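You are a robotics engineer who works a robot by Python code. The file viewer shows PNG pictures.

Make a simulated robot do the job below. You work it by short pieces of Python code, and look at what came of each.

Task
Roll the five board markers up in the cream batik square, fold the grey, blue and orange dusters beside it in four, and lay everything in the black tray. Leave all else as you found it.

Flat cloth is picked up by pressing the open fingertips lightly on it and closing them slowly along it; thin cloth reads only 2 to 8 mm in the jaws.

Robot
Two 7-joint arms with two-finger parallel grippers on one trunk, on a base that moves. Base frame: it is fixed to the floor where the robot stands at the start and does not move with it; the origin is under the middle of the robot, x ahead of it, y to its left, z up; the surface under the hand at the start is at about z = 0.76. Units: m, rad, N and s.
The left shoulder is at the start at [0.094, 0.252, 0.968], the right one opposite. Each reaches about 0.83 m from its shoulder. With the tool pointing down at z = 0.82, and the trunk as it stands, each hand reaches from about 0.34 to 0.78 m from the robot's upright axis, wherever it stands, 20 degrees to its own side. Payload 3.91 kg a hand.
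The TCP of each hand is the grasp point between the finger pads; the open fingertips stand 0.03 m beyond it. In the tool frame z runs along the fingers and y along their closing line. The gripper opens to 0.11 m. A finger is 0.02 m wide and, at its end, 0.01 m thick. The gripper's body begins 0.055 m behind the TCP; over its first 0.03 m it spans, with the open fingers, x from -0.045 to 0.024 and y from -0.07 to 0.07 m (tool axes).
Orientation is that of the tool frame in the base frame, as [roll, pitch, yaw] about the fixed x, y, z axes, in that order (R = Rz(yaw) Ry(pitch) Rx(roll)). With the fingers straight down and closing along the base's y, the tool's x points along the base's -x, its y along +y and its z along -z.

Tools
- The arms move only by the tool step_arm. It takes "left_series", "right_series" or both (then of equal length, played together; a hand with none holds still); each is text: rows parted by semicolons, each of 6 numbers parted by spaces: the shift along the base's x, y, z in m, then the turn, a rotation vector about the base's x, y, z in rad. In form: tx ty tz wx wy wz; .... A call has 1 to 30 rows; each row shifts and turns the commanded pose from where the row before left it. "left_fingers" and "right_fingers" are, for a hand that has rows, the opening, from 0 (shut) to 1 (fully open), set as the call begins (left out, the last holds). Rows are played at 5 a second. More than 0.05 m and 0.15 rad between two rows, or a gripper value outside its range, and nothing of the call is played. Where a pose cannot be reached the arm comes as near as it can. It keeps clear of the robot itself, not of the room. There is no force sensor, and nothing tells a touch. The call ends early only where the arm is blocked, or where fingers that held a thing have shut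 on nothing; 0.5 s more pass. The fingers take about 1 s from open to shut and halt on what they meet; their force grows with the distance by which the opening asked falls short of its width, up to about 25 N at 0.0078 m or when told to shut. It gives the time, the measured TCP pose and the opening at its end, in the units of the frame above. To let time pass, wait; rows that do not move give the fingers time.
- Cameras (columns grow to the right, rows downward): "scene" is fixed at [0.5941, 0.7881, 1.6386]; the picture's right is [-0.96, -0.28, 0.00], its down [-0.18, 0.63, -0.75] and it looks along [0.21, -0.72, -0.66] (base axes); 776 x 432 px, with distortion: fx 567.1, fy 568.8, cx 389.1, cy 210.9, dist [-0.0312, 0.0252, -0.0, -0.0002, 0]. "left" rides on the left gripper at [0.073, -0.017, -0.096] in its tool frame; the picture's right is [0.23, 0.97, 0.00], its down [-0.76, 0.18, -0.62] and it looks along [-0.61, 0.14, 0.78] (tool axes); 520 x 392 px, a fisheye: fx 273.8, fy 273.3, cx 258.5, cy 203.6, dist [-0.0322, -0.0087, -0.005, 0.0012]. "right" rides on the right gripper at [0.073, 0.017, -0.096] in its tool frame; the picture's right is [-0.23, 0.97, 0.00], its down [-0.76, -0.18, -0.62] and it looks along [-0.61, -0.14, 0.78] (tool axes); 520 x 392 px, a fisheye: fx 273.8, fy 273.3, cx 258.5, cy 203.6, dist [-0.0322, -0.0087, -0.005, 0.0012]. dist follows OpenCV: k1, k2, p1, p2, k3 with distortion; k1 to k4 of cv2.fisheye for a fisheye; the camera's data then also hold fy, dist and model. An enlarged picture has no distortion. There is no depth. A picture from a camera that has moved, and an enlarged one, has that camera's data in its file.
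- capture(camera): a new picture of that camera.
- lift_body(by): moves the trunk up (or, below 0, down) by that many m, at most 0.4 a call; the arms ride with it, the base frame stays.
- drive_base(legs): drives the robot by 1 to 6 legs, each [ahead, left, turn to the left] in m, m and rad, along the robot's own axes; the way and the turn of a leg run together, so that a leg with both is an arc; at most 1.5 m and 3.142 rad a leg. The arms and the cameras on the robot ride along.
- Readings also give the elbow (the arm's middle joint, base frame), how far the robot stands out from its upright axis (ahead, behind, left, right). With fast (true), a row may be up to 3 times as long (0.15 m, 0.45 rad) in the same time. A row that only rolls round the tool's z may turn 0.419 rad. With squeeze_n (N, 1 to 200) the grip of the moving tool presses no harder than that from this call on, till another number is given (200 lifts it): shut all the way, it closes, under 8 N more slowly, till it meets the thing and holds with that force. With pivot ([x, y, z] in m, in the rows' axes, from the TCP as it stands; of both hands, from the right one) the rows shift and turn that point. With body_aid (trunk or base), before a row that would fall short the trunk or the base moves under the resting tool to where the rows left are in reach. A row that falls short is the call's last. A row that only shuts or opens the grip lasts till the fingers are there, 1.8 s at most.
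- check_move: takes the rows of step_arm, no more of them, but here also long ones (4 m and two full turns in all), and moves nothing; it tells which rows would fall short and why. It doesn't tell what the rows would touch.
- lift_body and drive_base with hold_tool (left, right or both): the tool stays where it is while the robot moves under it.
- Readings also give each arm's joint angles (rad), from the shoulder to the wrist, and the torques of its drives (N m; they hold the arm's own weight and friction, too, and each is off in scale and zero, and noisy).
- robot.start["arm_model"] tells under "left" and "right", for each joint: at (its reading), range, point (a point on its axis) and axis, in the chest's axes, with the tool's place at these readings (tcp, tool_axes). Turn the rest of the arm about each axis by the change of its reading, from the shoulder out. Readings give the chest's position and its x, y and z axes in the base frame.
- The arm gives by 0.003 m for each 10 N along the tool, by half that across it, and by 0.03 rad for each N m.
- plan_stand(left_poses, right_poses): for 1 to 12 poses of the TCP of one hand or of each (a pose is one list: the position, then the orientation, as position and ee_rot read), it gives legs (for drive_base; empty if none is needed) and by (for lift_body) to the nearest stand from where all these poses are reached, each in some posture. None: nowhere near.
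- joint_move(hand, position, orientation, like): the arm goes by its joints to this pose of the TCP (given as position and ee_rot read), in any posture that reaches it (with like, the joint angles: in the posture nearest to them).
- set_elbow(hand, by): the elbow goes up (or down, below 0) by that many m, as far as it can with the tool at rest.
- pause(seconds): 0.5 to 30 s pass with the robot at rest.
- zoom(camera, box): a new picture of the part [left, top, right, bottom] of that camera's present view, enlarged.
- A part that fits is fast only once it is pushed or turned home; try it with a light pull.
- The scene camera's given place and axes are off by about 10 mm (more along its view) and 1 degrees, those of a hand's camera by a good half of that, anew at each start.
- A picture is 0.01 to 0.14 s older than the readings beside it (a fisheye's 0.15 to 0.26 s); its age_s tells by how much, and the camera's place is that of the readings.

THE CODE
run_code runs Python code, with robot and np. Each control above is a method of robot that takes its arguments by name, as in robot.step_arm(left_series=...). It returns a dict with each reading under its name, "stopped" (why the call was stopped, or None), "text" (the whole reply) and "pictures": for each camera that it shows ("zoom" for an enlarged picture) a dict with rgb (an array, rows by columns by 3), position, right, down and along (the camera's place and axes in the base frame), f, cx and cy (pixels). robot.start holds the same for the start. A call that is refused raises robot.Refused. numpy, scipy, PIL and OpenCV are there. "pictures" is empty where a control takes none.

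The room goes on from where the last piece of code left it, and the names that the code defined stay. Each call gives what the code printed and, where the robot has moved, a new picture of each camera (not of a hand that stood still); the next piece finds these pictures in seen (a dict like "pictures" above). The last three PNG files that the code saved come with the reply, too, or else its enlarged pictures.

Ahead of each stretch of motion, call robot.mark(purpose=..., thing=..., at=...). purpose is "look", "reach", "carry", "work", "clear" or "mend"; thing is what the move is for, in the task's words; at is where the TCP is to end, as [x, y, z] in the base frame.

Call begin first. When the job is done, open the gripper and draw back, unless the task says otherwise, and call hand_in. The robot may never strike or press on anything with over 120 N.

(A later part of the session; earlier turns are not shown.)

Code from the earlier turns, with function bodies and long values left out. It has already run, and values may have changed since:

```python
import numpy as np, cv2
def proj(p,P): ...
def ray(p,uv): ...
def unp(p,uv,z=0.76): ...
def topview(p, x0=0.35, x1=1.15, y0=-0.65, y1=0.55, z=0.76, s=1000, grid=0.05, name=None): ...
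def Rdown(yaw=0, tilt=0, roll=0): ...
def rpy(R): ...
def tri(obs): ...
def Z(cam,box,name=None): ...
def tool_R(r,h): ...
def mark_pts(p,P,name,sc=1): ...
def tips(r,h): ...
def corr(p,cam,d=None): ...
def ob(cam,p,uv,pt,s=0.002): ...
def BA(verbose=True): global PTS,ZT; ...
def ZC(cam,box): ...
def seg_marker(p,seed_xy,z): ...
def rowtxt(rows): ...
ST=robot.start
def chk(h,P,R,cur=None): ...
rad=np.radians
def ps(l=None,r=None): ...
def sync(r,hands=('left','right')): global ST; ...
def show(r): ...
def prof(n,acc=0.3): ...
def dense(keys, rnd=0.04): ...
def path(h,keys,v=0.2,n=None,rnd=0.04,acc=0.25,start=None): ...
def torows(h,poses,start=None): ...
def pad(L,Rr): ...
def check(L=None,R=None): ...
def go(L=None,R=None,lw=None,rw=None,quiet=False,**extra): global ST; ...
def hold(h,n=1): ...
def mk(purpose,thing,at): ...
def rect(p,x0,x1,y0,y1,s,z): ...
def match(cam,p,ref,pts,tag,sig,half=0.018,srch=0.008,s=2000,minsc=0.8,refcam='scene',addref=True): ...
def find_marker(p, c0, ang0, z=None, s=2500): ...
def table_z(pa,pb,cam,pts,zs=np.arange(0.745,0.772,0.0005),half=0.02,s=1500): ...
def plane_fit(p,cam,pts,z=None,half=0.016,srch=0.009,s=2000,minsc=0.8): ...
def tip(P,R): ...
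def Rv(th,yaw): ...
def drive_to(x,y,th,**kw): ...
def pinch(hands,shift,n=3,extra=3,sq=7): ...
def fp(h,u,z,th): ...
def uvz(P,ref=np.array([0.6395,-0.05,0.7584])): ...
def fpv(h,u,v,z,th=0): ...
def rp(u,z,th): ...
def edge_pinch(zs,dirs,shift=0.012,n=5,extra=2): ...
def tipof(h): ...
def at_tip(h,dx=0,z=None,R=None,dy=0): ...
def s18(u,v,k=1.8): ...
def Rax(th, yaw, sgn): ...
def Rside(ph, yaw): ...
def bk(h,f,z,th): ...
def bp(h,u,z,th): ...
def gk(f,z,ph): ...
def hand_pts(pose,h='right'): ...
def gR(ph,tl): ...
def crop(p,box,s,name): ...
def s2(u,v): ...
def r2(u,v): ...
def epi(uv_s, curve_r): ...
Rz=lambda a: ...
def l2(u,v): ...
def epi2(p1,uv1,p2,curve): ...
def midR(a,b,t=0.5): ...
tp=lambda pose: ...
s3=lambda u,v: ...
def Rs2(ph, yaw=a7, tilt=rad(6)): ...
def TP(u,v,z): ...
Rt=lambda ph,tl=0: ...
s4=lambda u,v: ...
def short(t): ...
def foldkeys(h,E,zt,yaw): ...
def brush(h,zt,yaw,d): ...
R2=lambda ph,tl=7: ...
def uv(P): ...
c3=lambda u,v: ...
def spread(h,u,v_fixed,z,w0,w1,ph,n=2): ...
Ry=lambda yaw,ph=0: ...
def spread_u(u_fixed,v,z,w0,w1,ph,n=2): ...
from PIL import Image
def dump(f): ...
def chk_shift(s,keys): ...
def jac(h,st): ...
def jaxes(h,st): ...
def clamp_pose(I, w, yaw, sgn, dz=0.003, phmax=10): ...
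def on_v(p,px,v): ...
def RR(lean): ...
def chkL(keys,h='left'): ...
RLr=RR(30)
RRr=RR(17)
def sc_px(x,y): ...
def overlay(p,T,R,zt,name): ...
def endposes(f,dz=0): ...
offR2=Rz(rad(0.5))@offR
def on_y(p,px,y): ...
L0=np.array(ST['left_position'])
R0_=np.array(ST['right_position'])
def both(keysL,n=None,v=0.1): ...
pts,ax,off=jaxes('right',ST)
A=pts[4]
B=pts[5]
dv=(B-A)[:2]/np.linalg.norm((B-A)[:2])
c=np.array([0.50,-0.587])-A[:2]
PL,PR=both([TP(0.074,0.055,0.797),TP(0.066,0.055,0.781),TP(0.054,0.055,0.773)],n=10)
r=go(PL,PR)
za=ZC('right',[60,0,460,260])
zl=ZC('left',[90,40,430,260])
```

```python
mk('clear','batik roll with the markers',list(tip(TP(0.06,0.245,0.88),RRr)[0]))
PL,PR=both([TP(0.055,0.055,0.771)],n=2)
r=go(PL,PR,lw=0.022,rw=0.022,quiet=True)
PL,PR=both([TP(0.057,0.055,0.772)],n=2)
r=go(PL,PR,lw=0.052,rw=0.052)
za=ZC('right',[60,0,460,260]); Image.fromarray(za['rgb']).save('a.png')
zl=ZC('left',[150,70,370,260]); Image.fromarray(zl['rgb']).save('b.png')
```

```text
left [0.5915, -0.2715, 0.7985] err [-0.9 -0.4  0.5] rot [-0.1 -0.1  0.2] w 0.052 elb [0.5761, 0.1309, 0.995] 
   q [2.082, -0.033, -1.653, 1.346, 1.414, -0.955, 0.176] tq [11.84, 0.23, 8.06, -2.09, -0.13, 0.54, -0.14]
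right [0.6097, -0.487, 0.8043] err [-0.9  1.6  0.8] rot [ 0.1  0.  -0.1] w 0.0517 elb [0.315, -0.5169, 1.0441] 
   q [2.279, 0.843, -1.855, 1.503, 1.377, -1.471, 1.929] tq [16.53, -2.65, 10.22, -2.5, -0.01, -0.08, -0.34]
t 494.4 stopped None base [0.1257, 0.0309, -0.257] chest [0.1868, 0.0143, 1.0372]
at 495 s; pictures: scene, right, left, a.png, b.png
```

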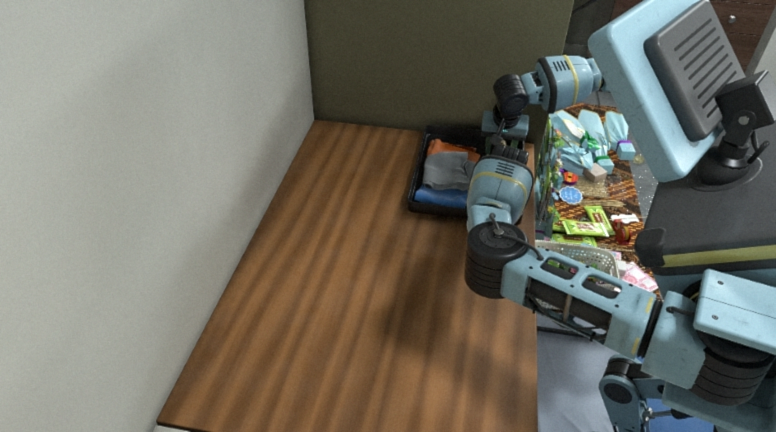

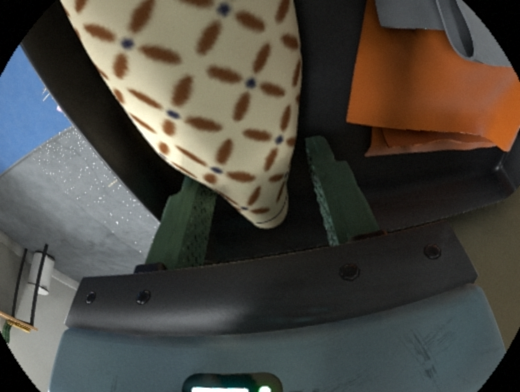

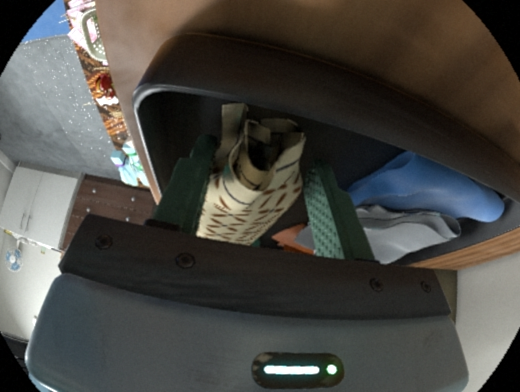

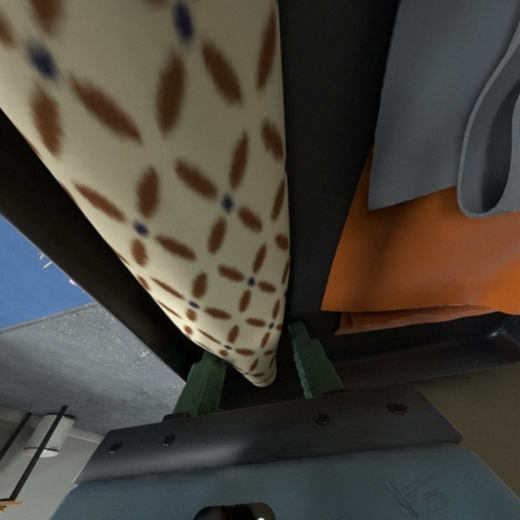

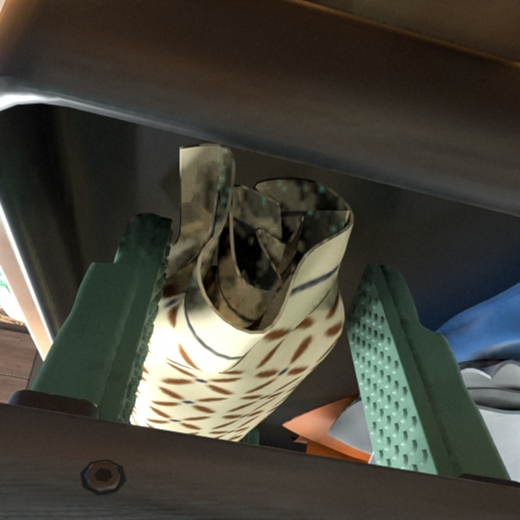

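```python
tl=np.array(tipof('left')); tr=np.array(tipof('right'))
PL=path('left',[tip(TP(0.052,0.050,0.785),RLr),tip(TP(0.051,0.028,0.83),RLr),tip(TP(0.055,0.0,0.875),RLr)],n=8)
ur,vr,_=uv(tr)
PR=path('right',[tip(TP(ur-0.005,vr+0.004,0.788),RRr),tip(TP(ur-0.006,vr+0.004,0.835),RRr),tip(TP(ur,vr-0.01,0.88),RRr)],n=8)
print(check(PL,PR))
r=go(PL,PR)
za=ZC('right',[60,0,460,260]); Image.fromarray(za['rgb']).save('a.png')
zl=ZC('left',[130,60,410,260]); Image.fromarray(zl['rgb']).save('b.png')
```

```text
every row is in reach
left [0.5852, -0.217, 0.9016] err [-0.6 -0.6  0.6] rot [-0.2 -0.1  0.2] w 0.052 elb [0.5929, 0.186, 1.0529] 
   q [2.238, 0.143, -1.545, 1.6, 1.517, -1.093, 0.248] tq [10.99, 0.59, 8.04, -3.28, -0.2, 0.67, -0.13]
right [0.6092, -0.4774, 0.9098] err [-0.5  1.2  1.1] rot [ 0.1  0.  -0.2] w 0.0517 elb [0.3109, -0.514, 1.0861] 
   q [2.426, 0.836, -1.773, 1.51, 1.463, -1.667, 1.888] tq [16.34, -3.64, 10.24, -2.25, -0.06, 0.0, -0.28]
t 496.7 stopped None base [0.1256, 0.0309, -0.257] chest [0.1864, 0.0144, 1.0403]
at 497 s; pictures: scene, right, left, a.png, b.png
```

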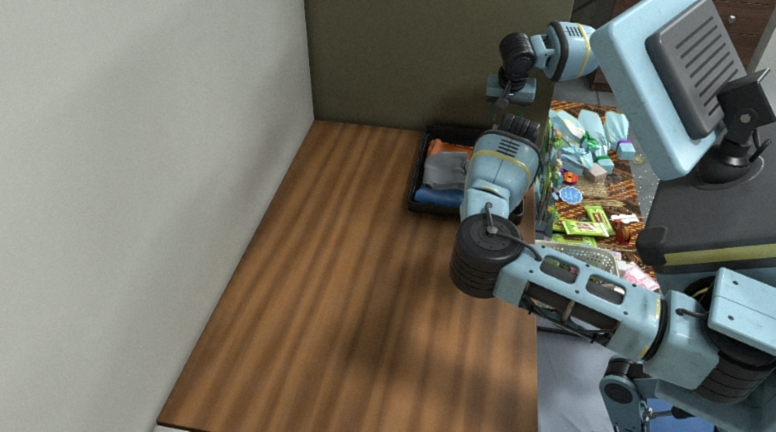

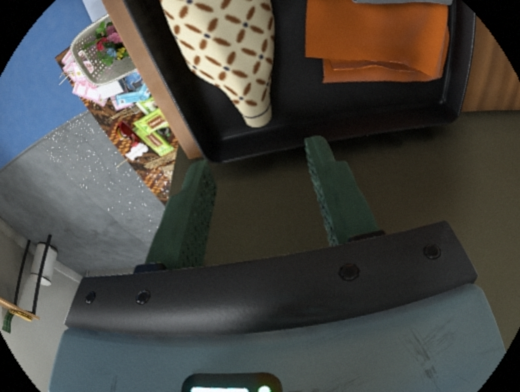

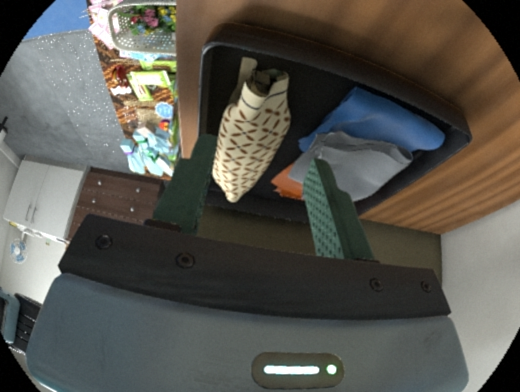

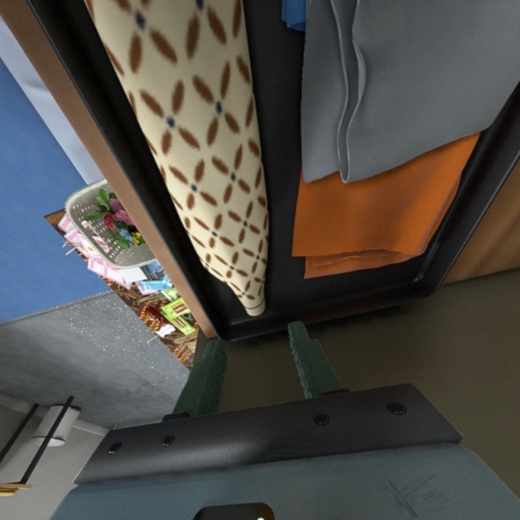

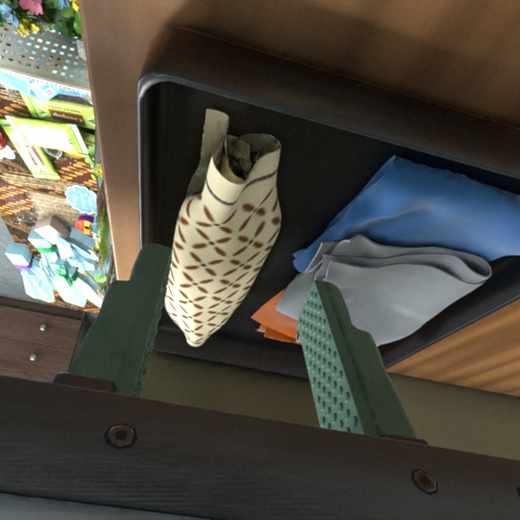

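```python
zl=ZC('left',[265,70,465,215]); Image.fromarray(zl['rgb'][::-1,::-1]).resize((900,900),Image.LANCZOS).save('a.png')
za=ZC('right',[290,0,480,120]); Image.fromarray(za['rgb']).resize((900,900),Image.LANCZOS).save('b.png')
zl2=ZC('left',[225,45,305,125]); Image.fromarray(zl2['rgb'][::-1,::-1]).save('c.png')
```

```text
at 497 s; pictures: a.png, b.png, c.png
```

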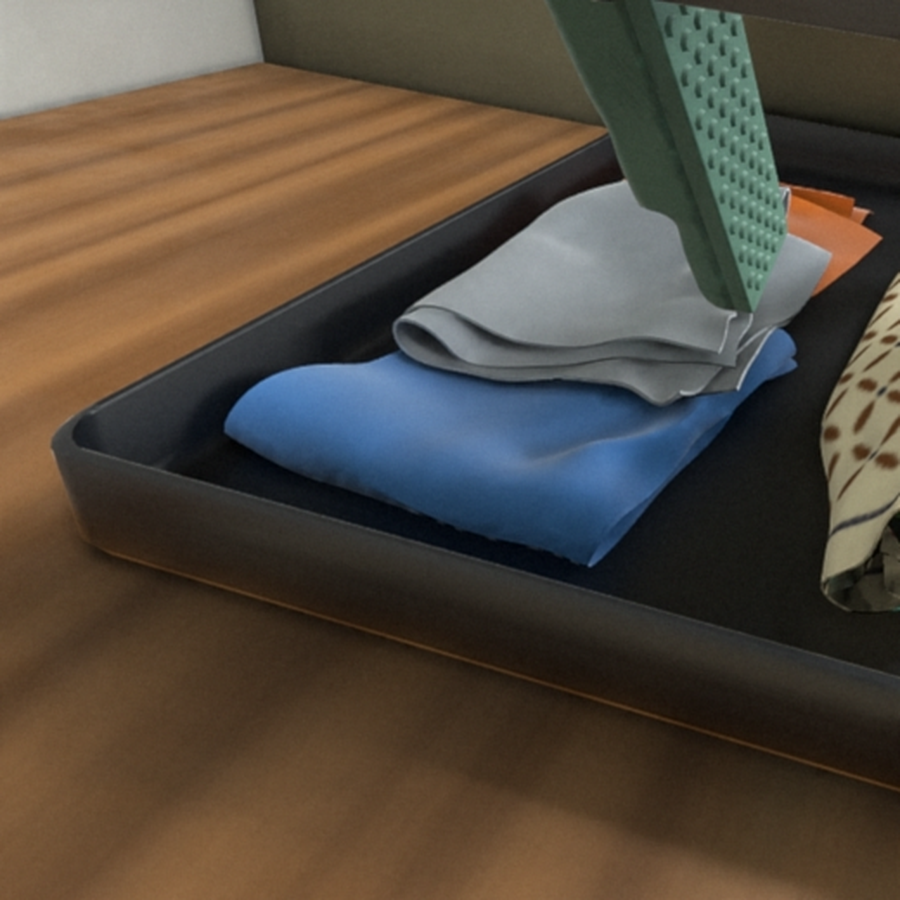

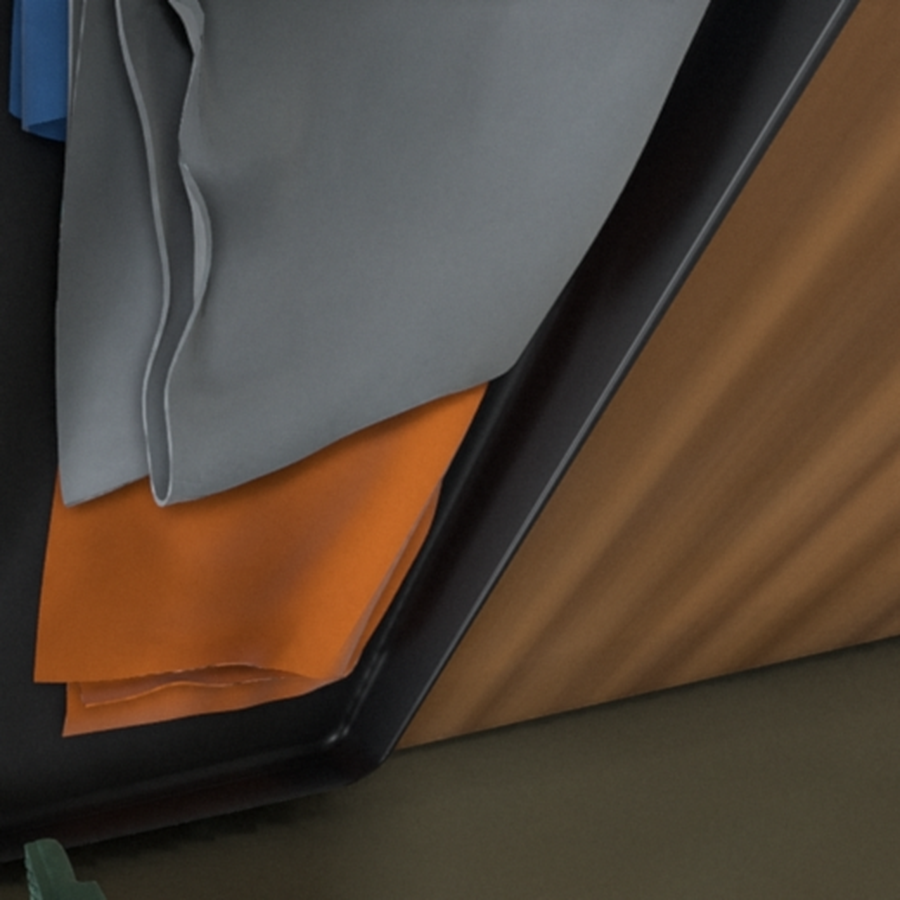

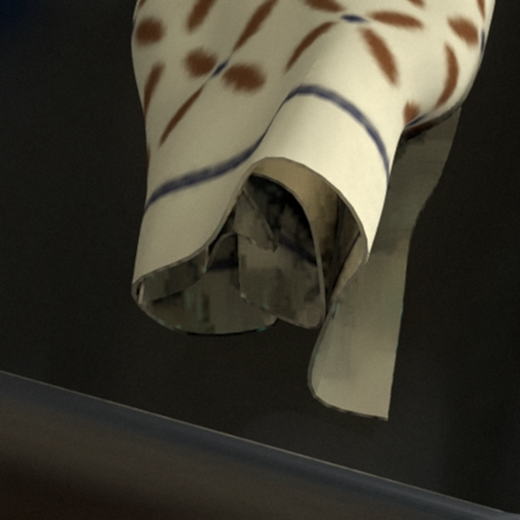

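```python
za_keep=za
mk('clear','black tray',[0.47,-0.38,0.98])
PL=path('left',[(np.array([0.57,-0.08,0.94]),RLr),(np.array([0.53,0.29,0.95]),RR(26))],v=0.22)
PR=path('right',[(np.array([0.57,-0.44,0.96]),RRr),(np.array([0.47,-0.38,0.98]),RRr)],n=len(PL))
print(len(PL),check(PL,PR))
r=go(PL,PR,lw=0.11,rw=0.11)
zc=ZC('scene',[400,112,535,232]); Image.fromarray(zc['rgb']).resize((1552,872),Image.LANCZOS).save('a.png')
zz=ZC('scene',[395,105,545,240])
topview(zz,0.50,0.86,-0.60,-0.18,z=0.78,s=2400,grid=0.05,name='b.png')
```

```text
15 every row is in reach
left [0.5296, 0.2893, 0.9503] err [-0.4 -0.7  0.3] rot [-0.  -0.1 -0.1] w 0.11 elb [0.3182, 0.5842, 1.0289] 
   q [2.302, 1.759, -1.321, 2.367, 2.082, -1.471, -0.579] tq [1.04, -0.97, 6.66, -3.46, 0.14, 0.38, -0.09]
right [0.4698, -0.3786, 0.9806] err [-0.2  1.4  0.6] rot [-0.1 -0.1 -0.2] w 0.11 elb [0.247, -0.5359, 1.1179] 
   q [2.662, 1.005, -1.7, 2.122, 1.726, -1.885, 2.32] tq [11.08, -5.49, 9.36, -4.05, 0.07, -0.13, -0.37]
t 500.1 stopped None base [0.1257, 0.0309, -0.257] chest [0.187, 0.0141, 1.037]
at 500 s; pictures: scene, right, left, a.png, b.png
```

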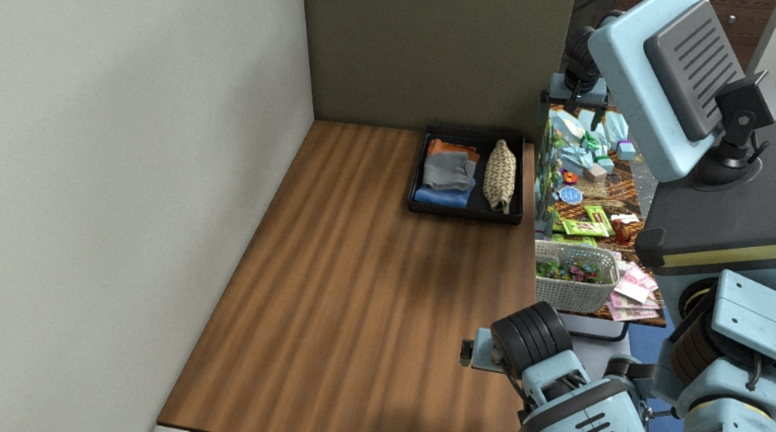

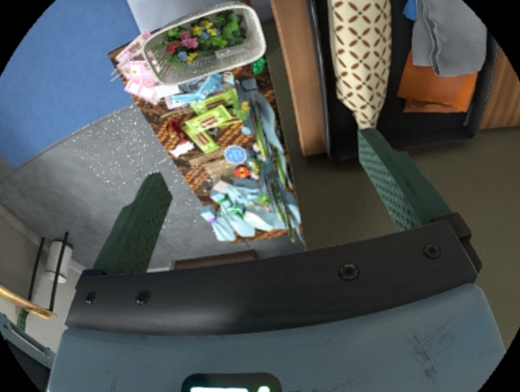

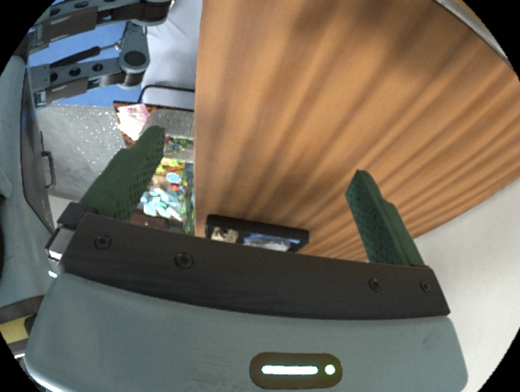

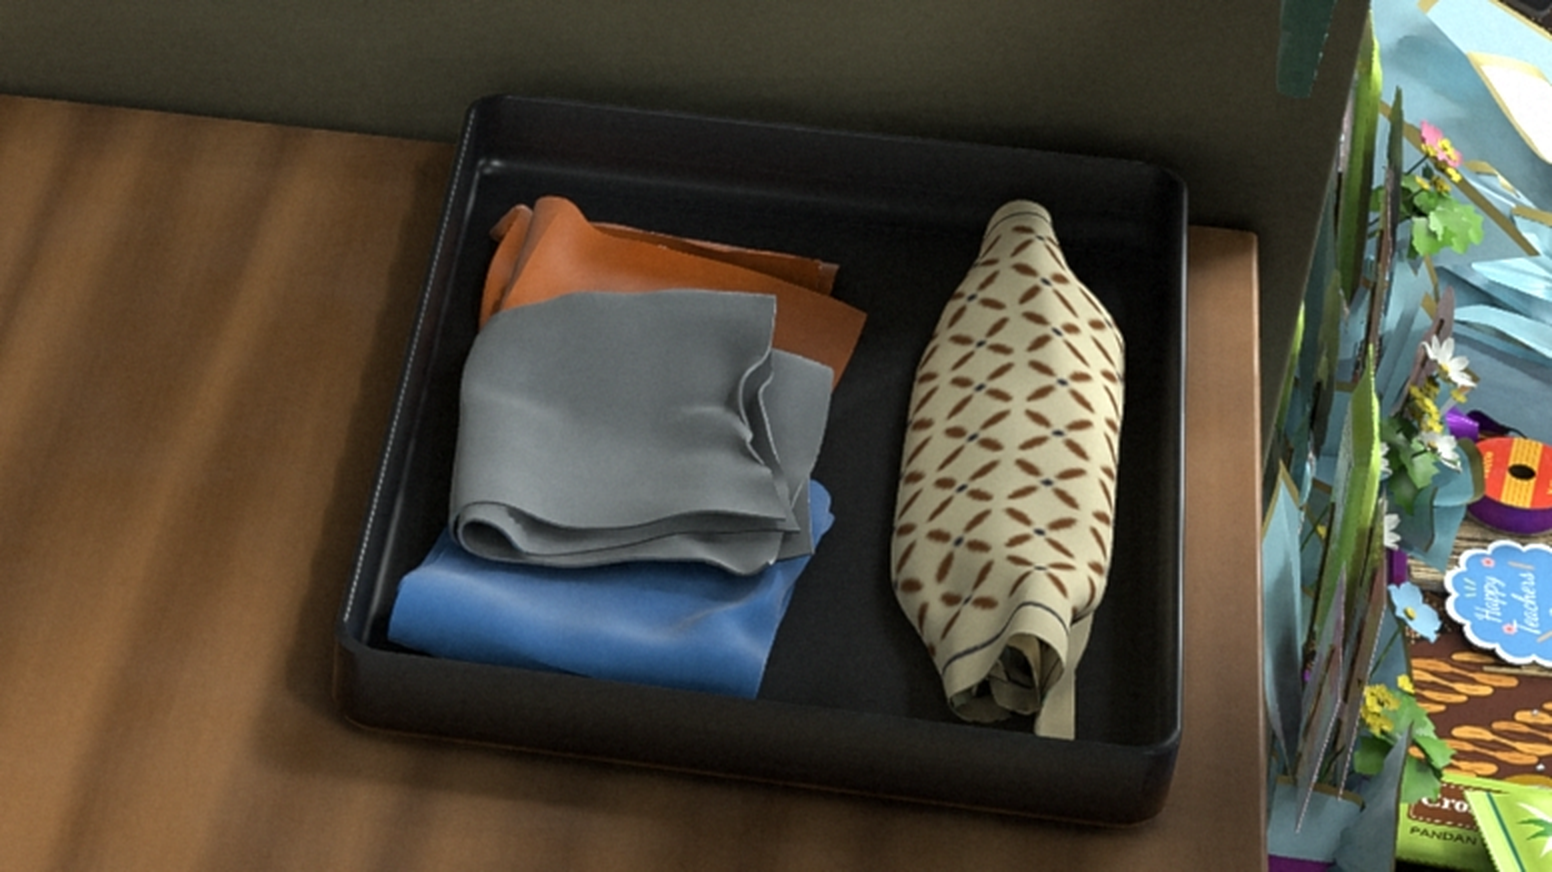

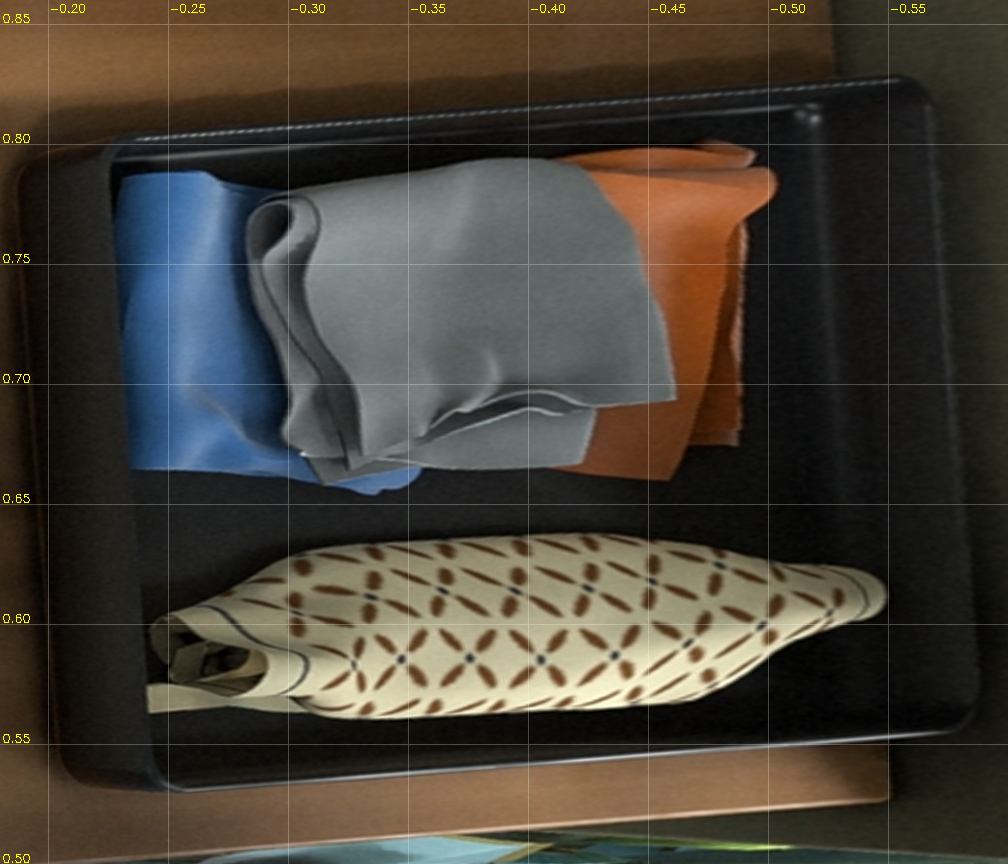

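```python
k=520/900
for nm,a,b in (('grey top fold corner',(775/2,295/2),(163*k,503*k)),('grey lower fold corner',(833/2,367/2),(66*k,505*k)),('orange top corner',(866/2,315/2),(36*k,681*k)),('orange low corner',(840/2,265/2),(64*k,736*k))):
    P,e=tri([(zc,a),(za_keep,b)]); print(nm,np.round(uv(P),3),e)
s0=robot.start['pictures']['scene']['rgb']; s1=robot.capture(camera='scene')['pictures']['scene']['rgb']
Image.fromarray(np.vstack([s0,s1])).resize((1164,1296),Image.LANCZOS).save('a.png')
zr=ZC('right',[315,0,500,150]); Image.fromarray(zr['rgb']).resize((900,900),Image.LANCZOS).save('b.png')
zl=ZC('left',[200,200,315,270]); Image.fromarray(zl['rgb'][::-1,::-1]).resize((900,900),Image.LANCZOS).save('c.png')
```

```text
grey top fold corner [0.141 0.199 0.806] [0.0015, 0.0015]
grey lower fold corner [0.118 0.197 0.78 ] [0.0006, 0.0006]
orange top corner [0.107 0.258 0.761] [0.0012, 0.0012]
orange low corner [0.119 0.289 0.761] [0.0009, 0.0009]
at 500 s; pictures: a.png, b.png, c.png
```

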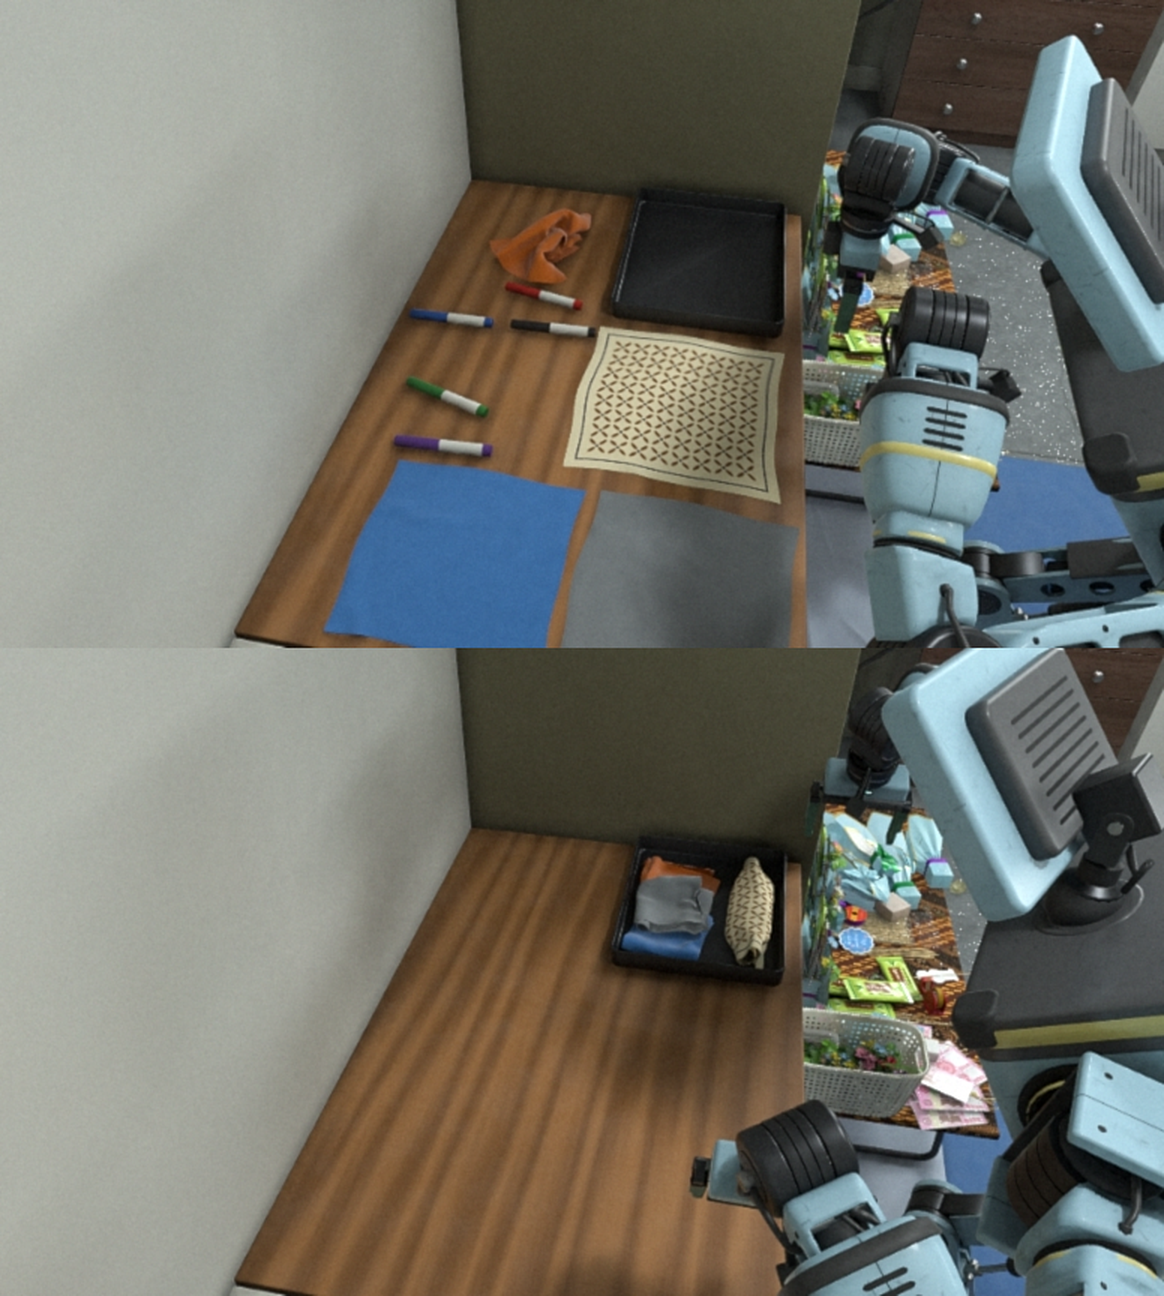

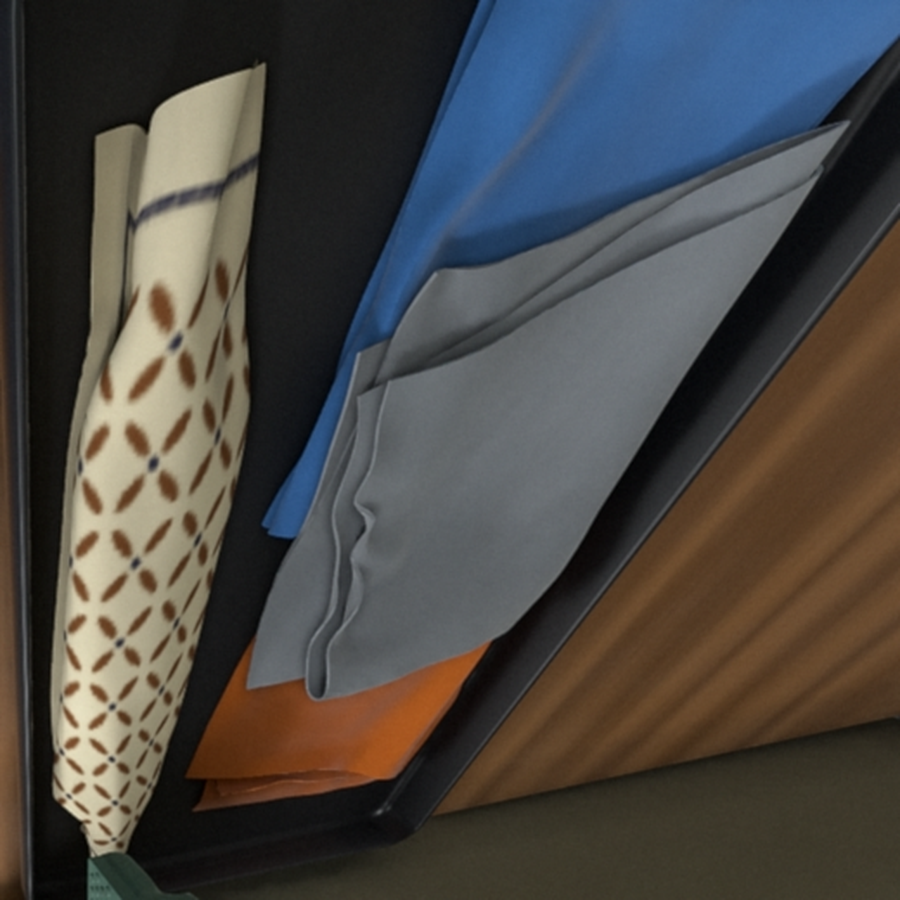

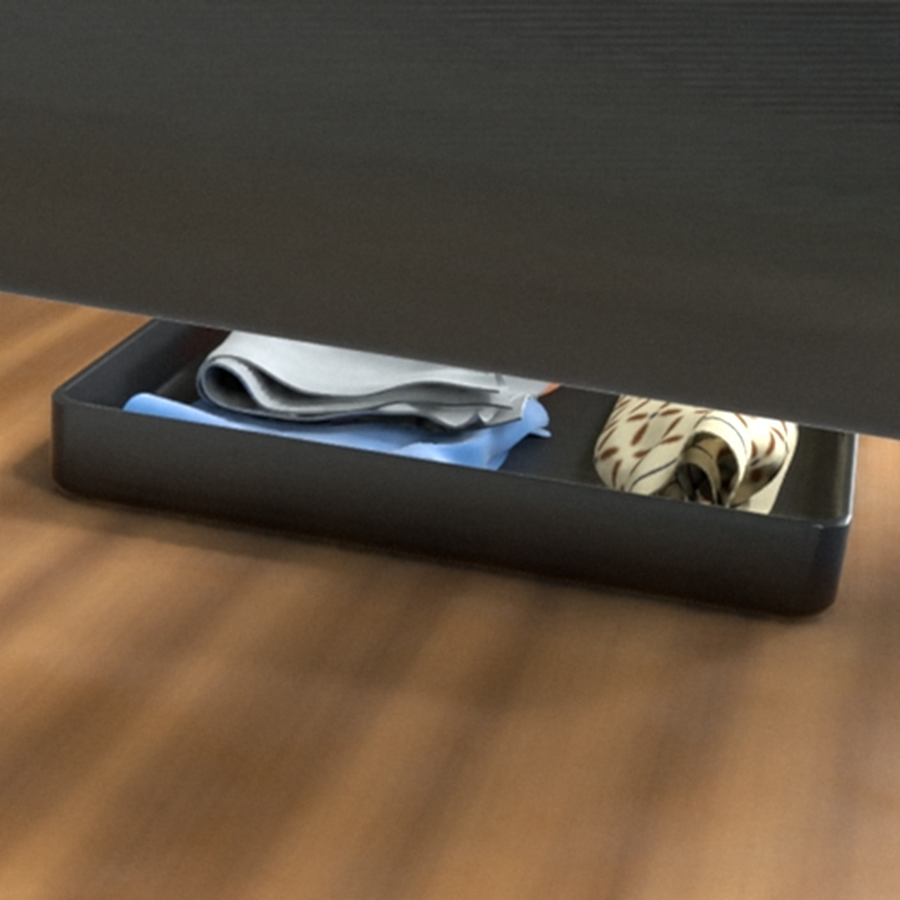

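```python
k=520/900
pairs=(('top fold near corner',(775,295),(318,699)),('lower fold near corner',(833,367),(247,688)),('far fold corner',(482,322),(497,637)),
('top hem near corner',(786,518),(388,381)),('spine hem top',(470,502),(822,168)),('spine hem far',(452,528),(850,122)),('bottom hem corner',(813,552),(357,352)),('lip',(745,432),(372,515)),
('blue near right',(832,520),(262,524)))
for nm,a,b in pairs:
    P,e=tri([(zc,(a[0]/2,a[1]/2)),(zr,(b[0]*k,b[1]*k))]); print(nm,np.round(uv(P),3),e)
zs=ZC('scene',[415,135,490,200]); Image.fromarray(zs['rgb']).resize((1552,872),Image.LANCZOS).save('a.png')
zr2=ZC('right',[395,10,490,120]); Image.fromarray(zr2['rgb']).resize((900,900),Image.LANCZOS).save('b.png')
```

```text
top fold near corner [0.142 0.202 0.804] [0.0003, 0.0003]
lower fold near corner [0.119 0.201 0.778] [0.0005, 0.0005]
far fold corner [0.247 0.212 0.774] [0.0015, 0.0015]
top hem near corner [0.129 0.097 0.787] [0.0001, 0.0001]
spine hem top [0.236 0.084 0.789] [0.0004, 0.0004]
spine hem far [0.241 0.077 0.783] [0.001, 0.001]
bottom hem corner [0.119 0.088 0.781] [0.0003, 0.0003]
lip [0.145 0.137 0.789] [0.0027, 0.0027]
blue near right [0.113 0.135 0.759] [0.0002, 0.0002]
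at 500 s; pictures: a.png, b.png
```

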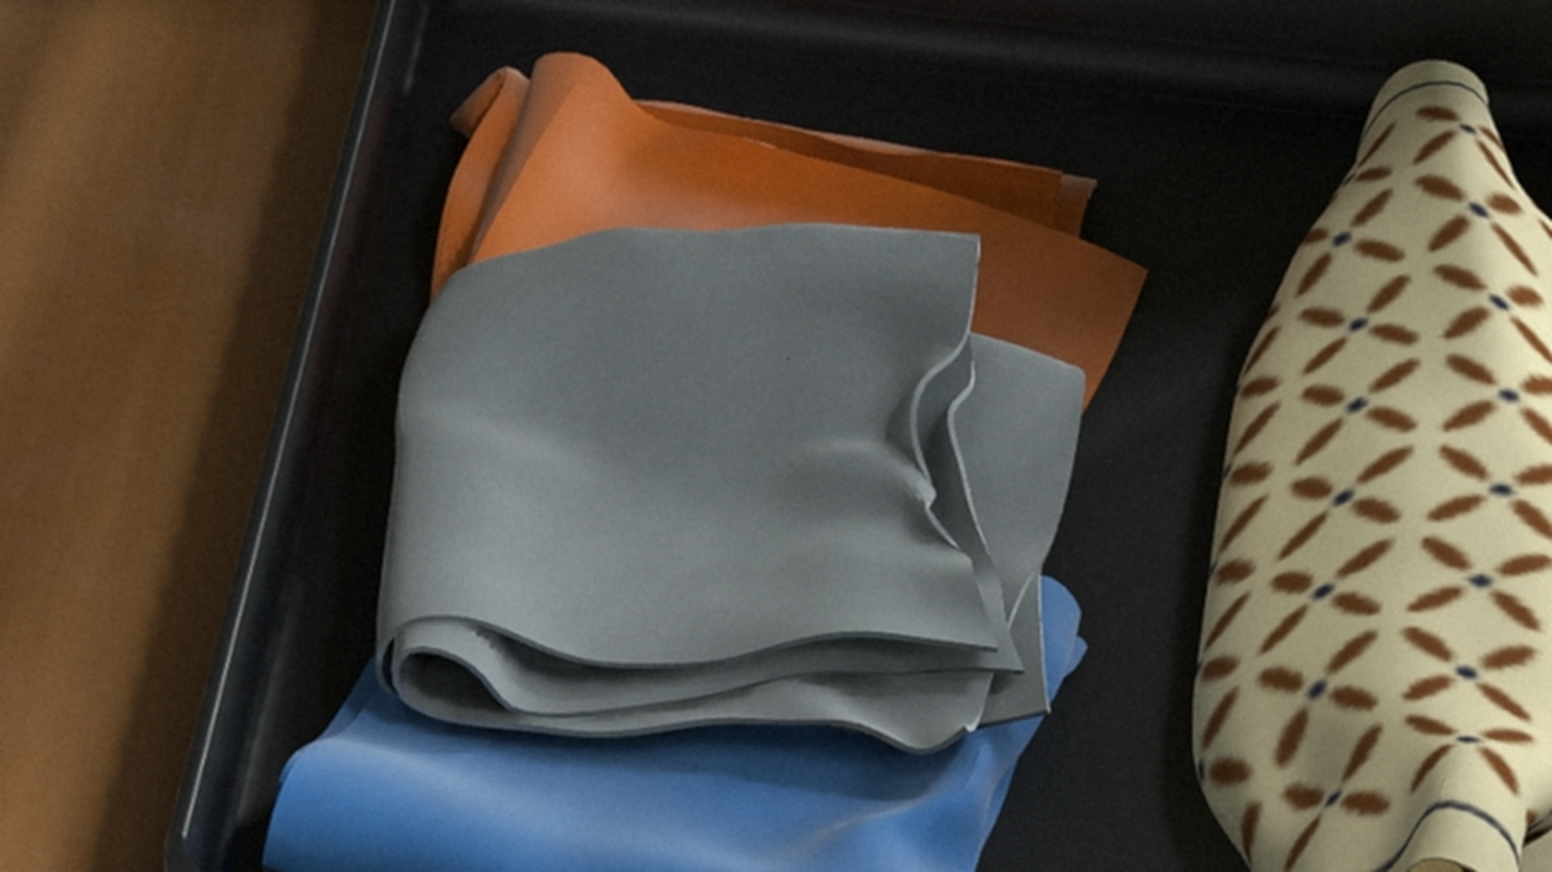

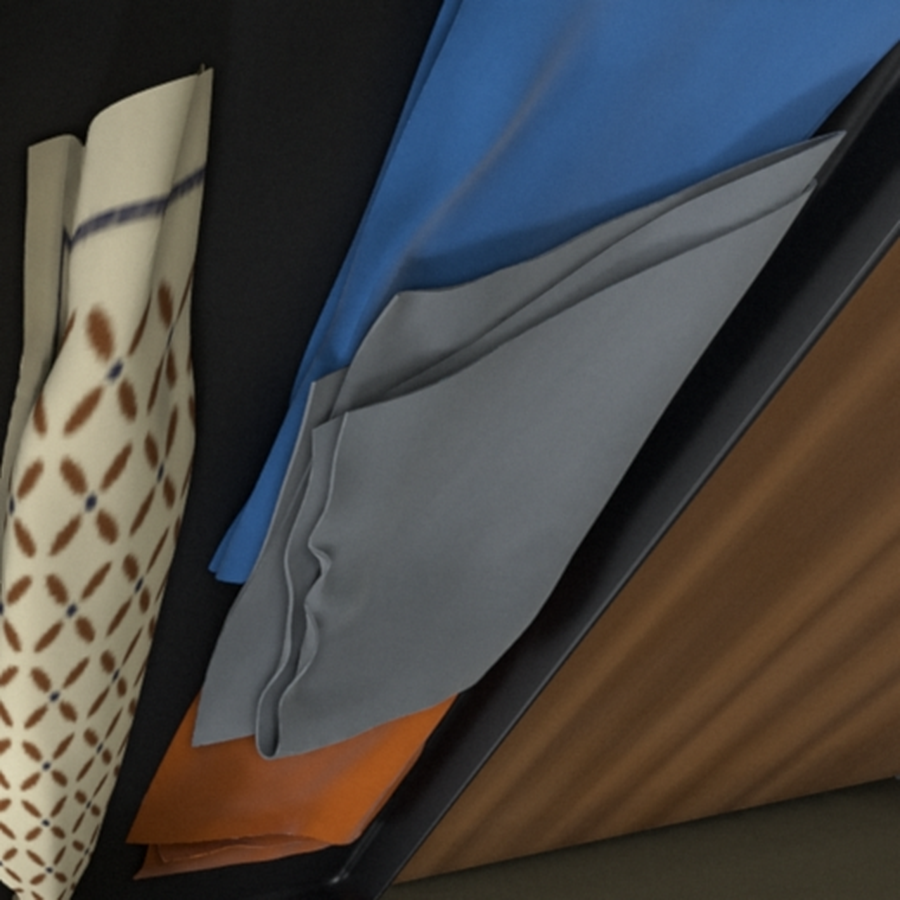

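Request:
hand_in()

```text
Handed in.
```

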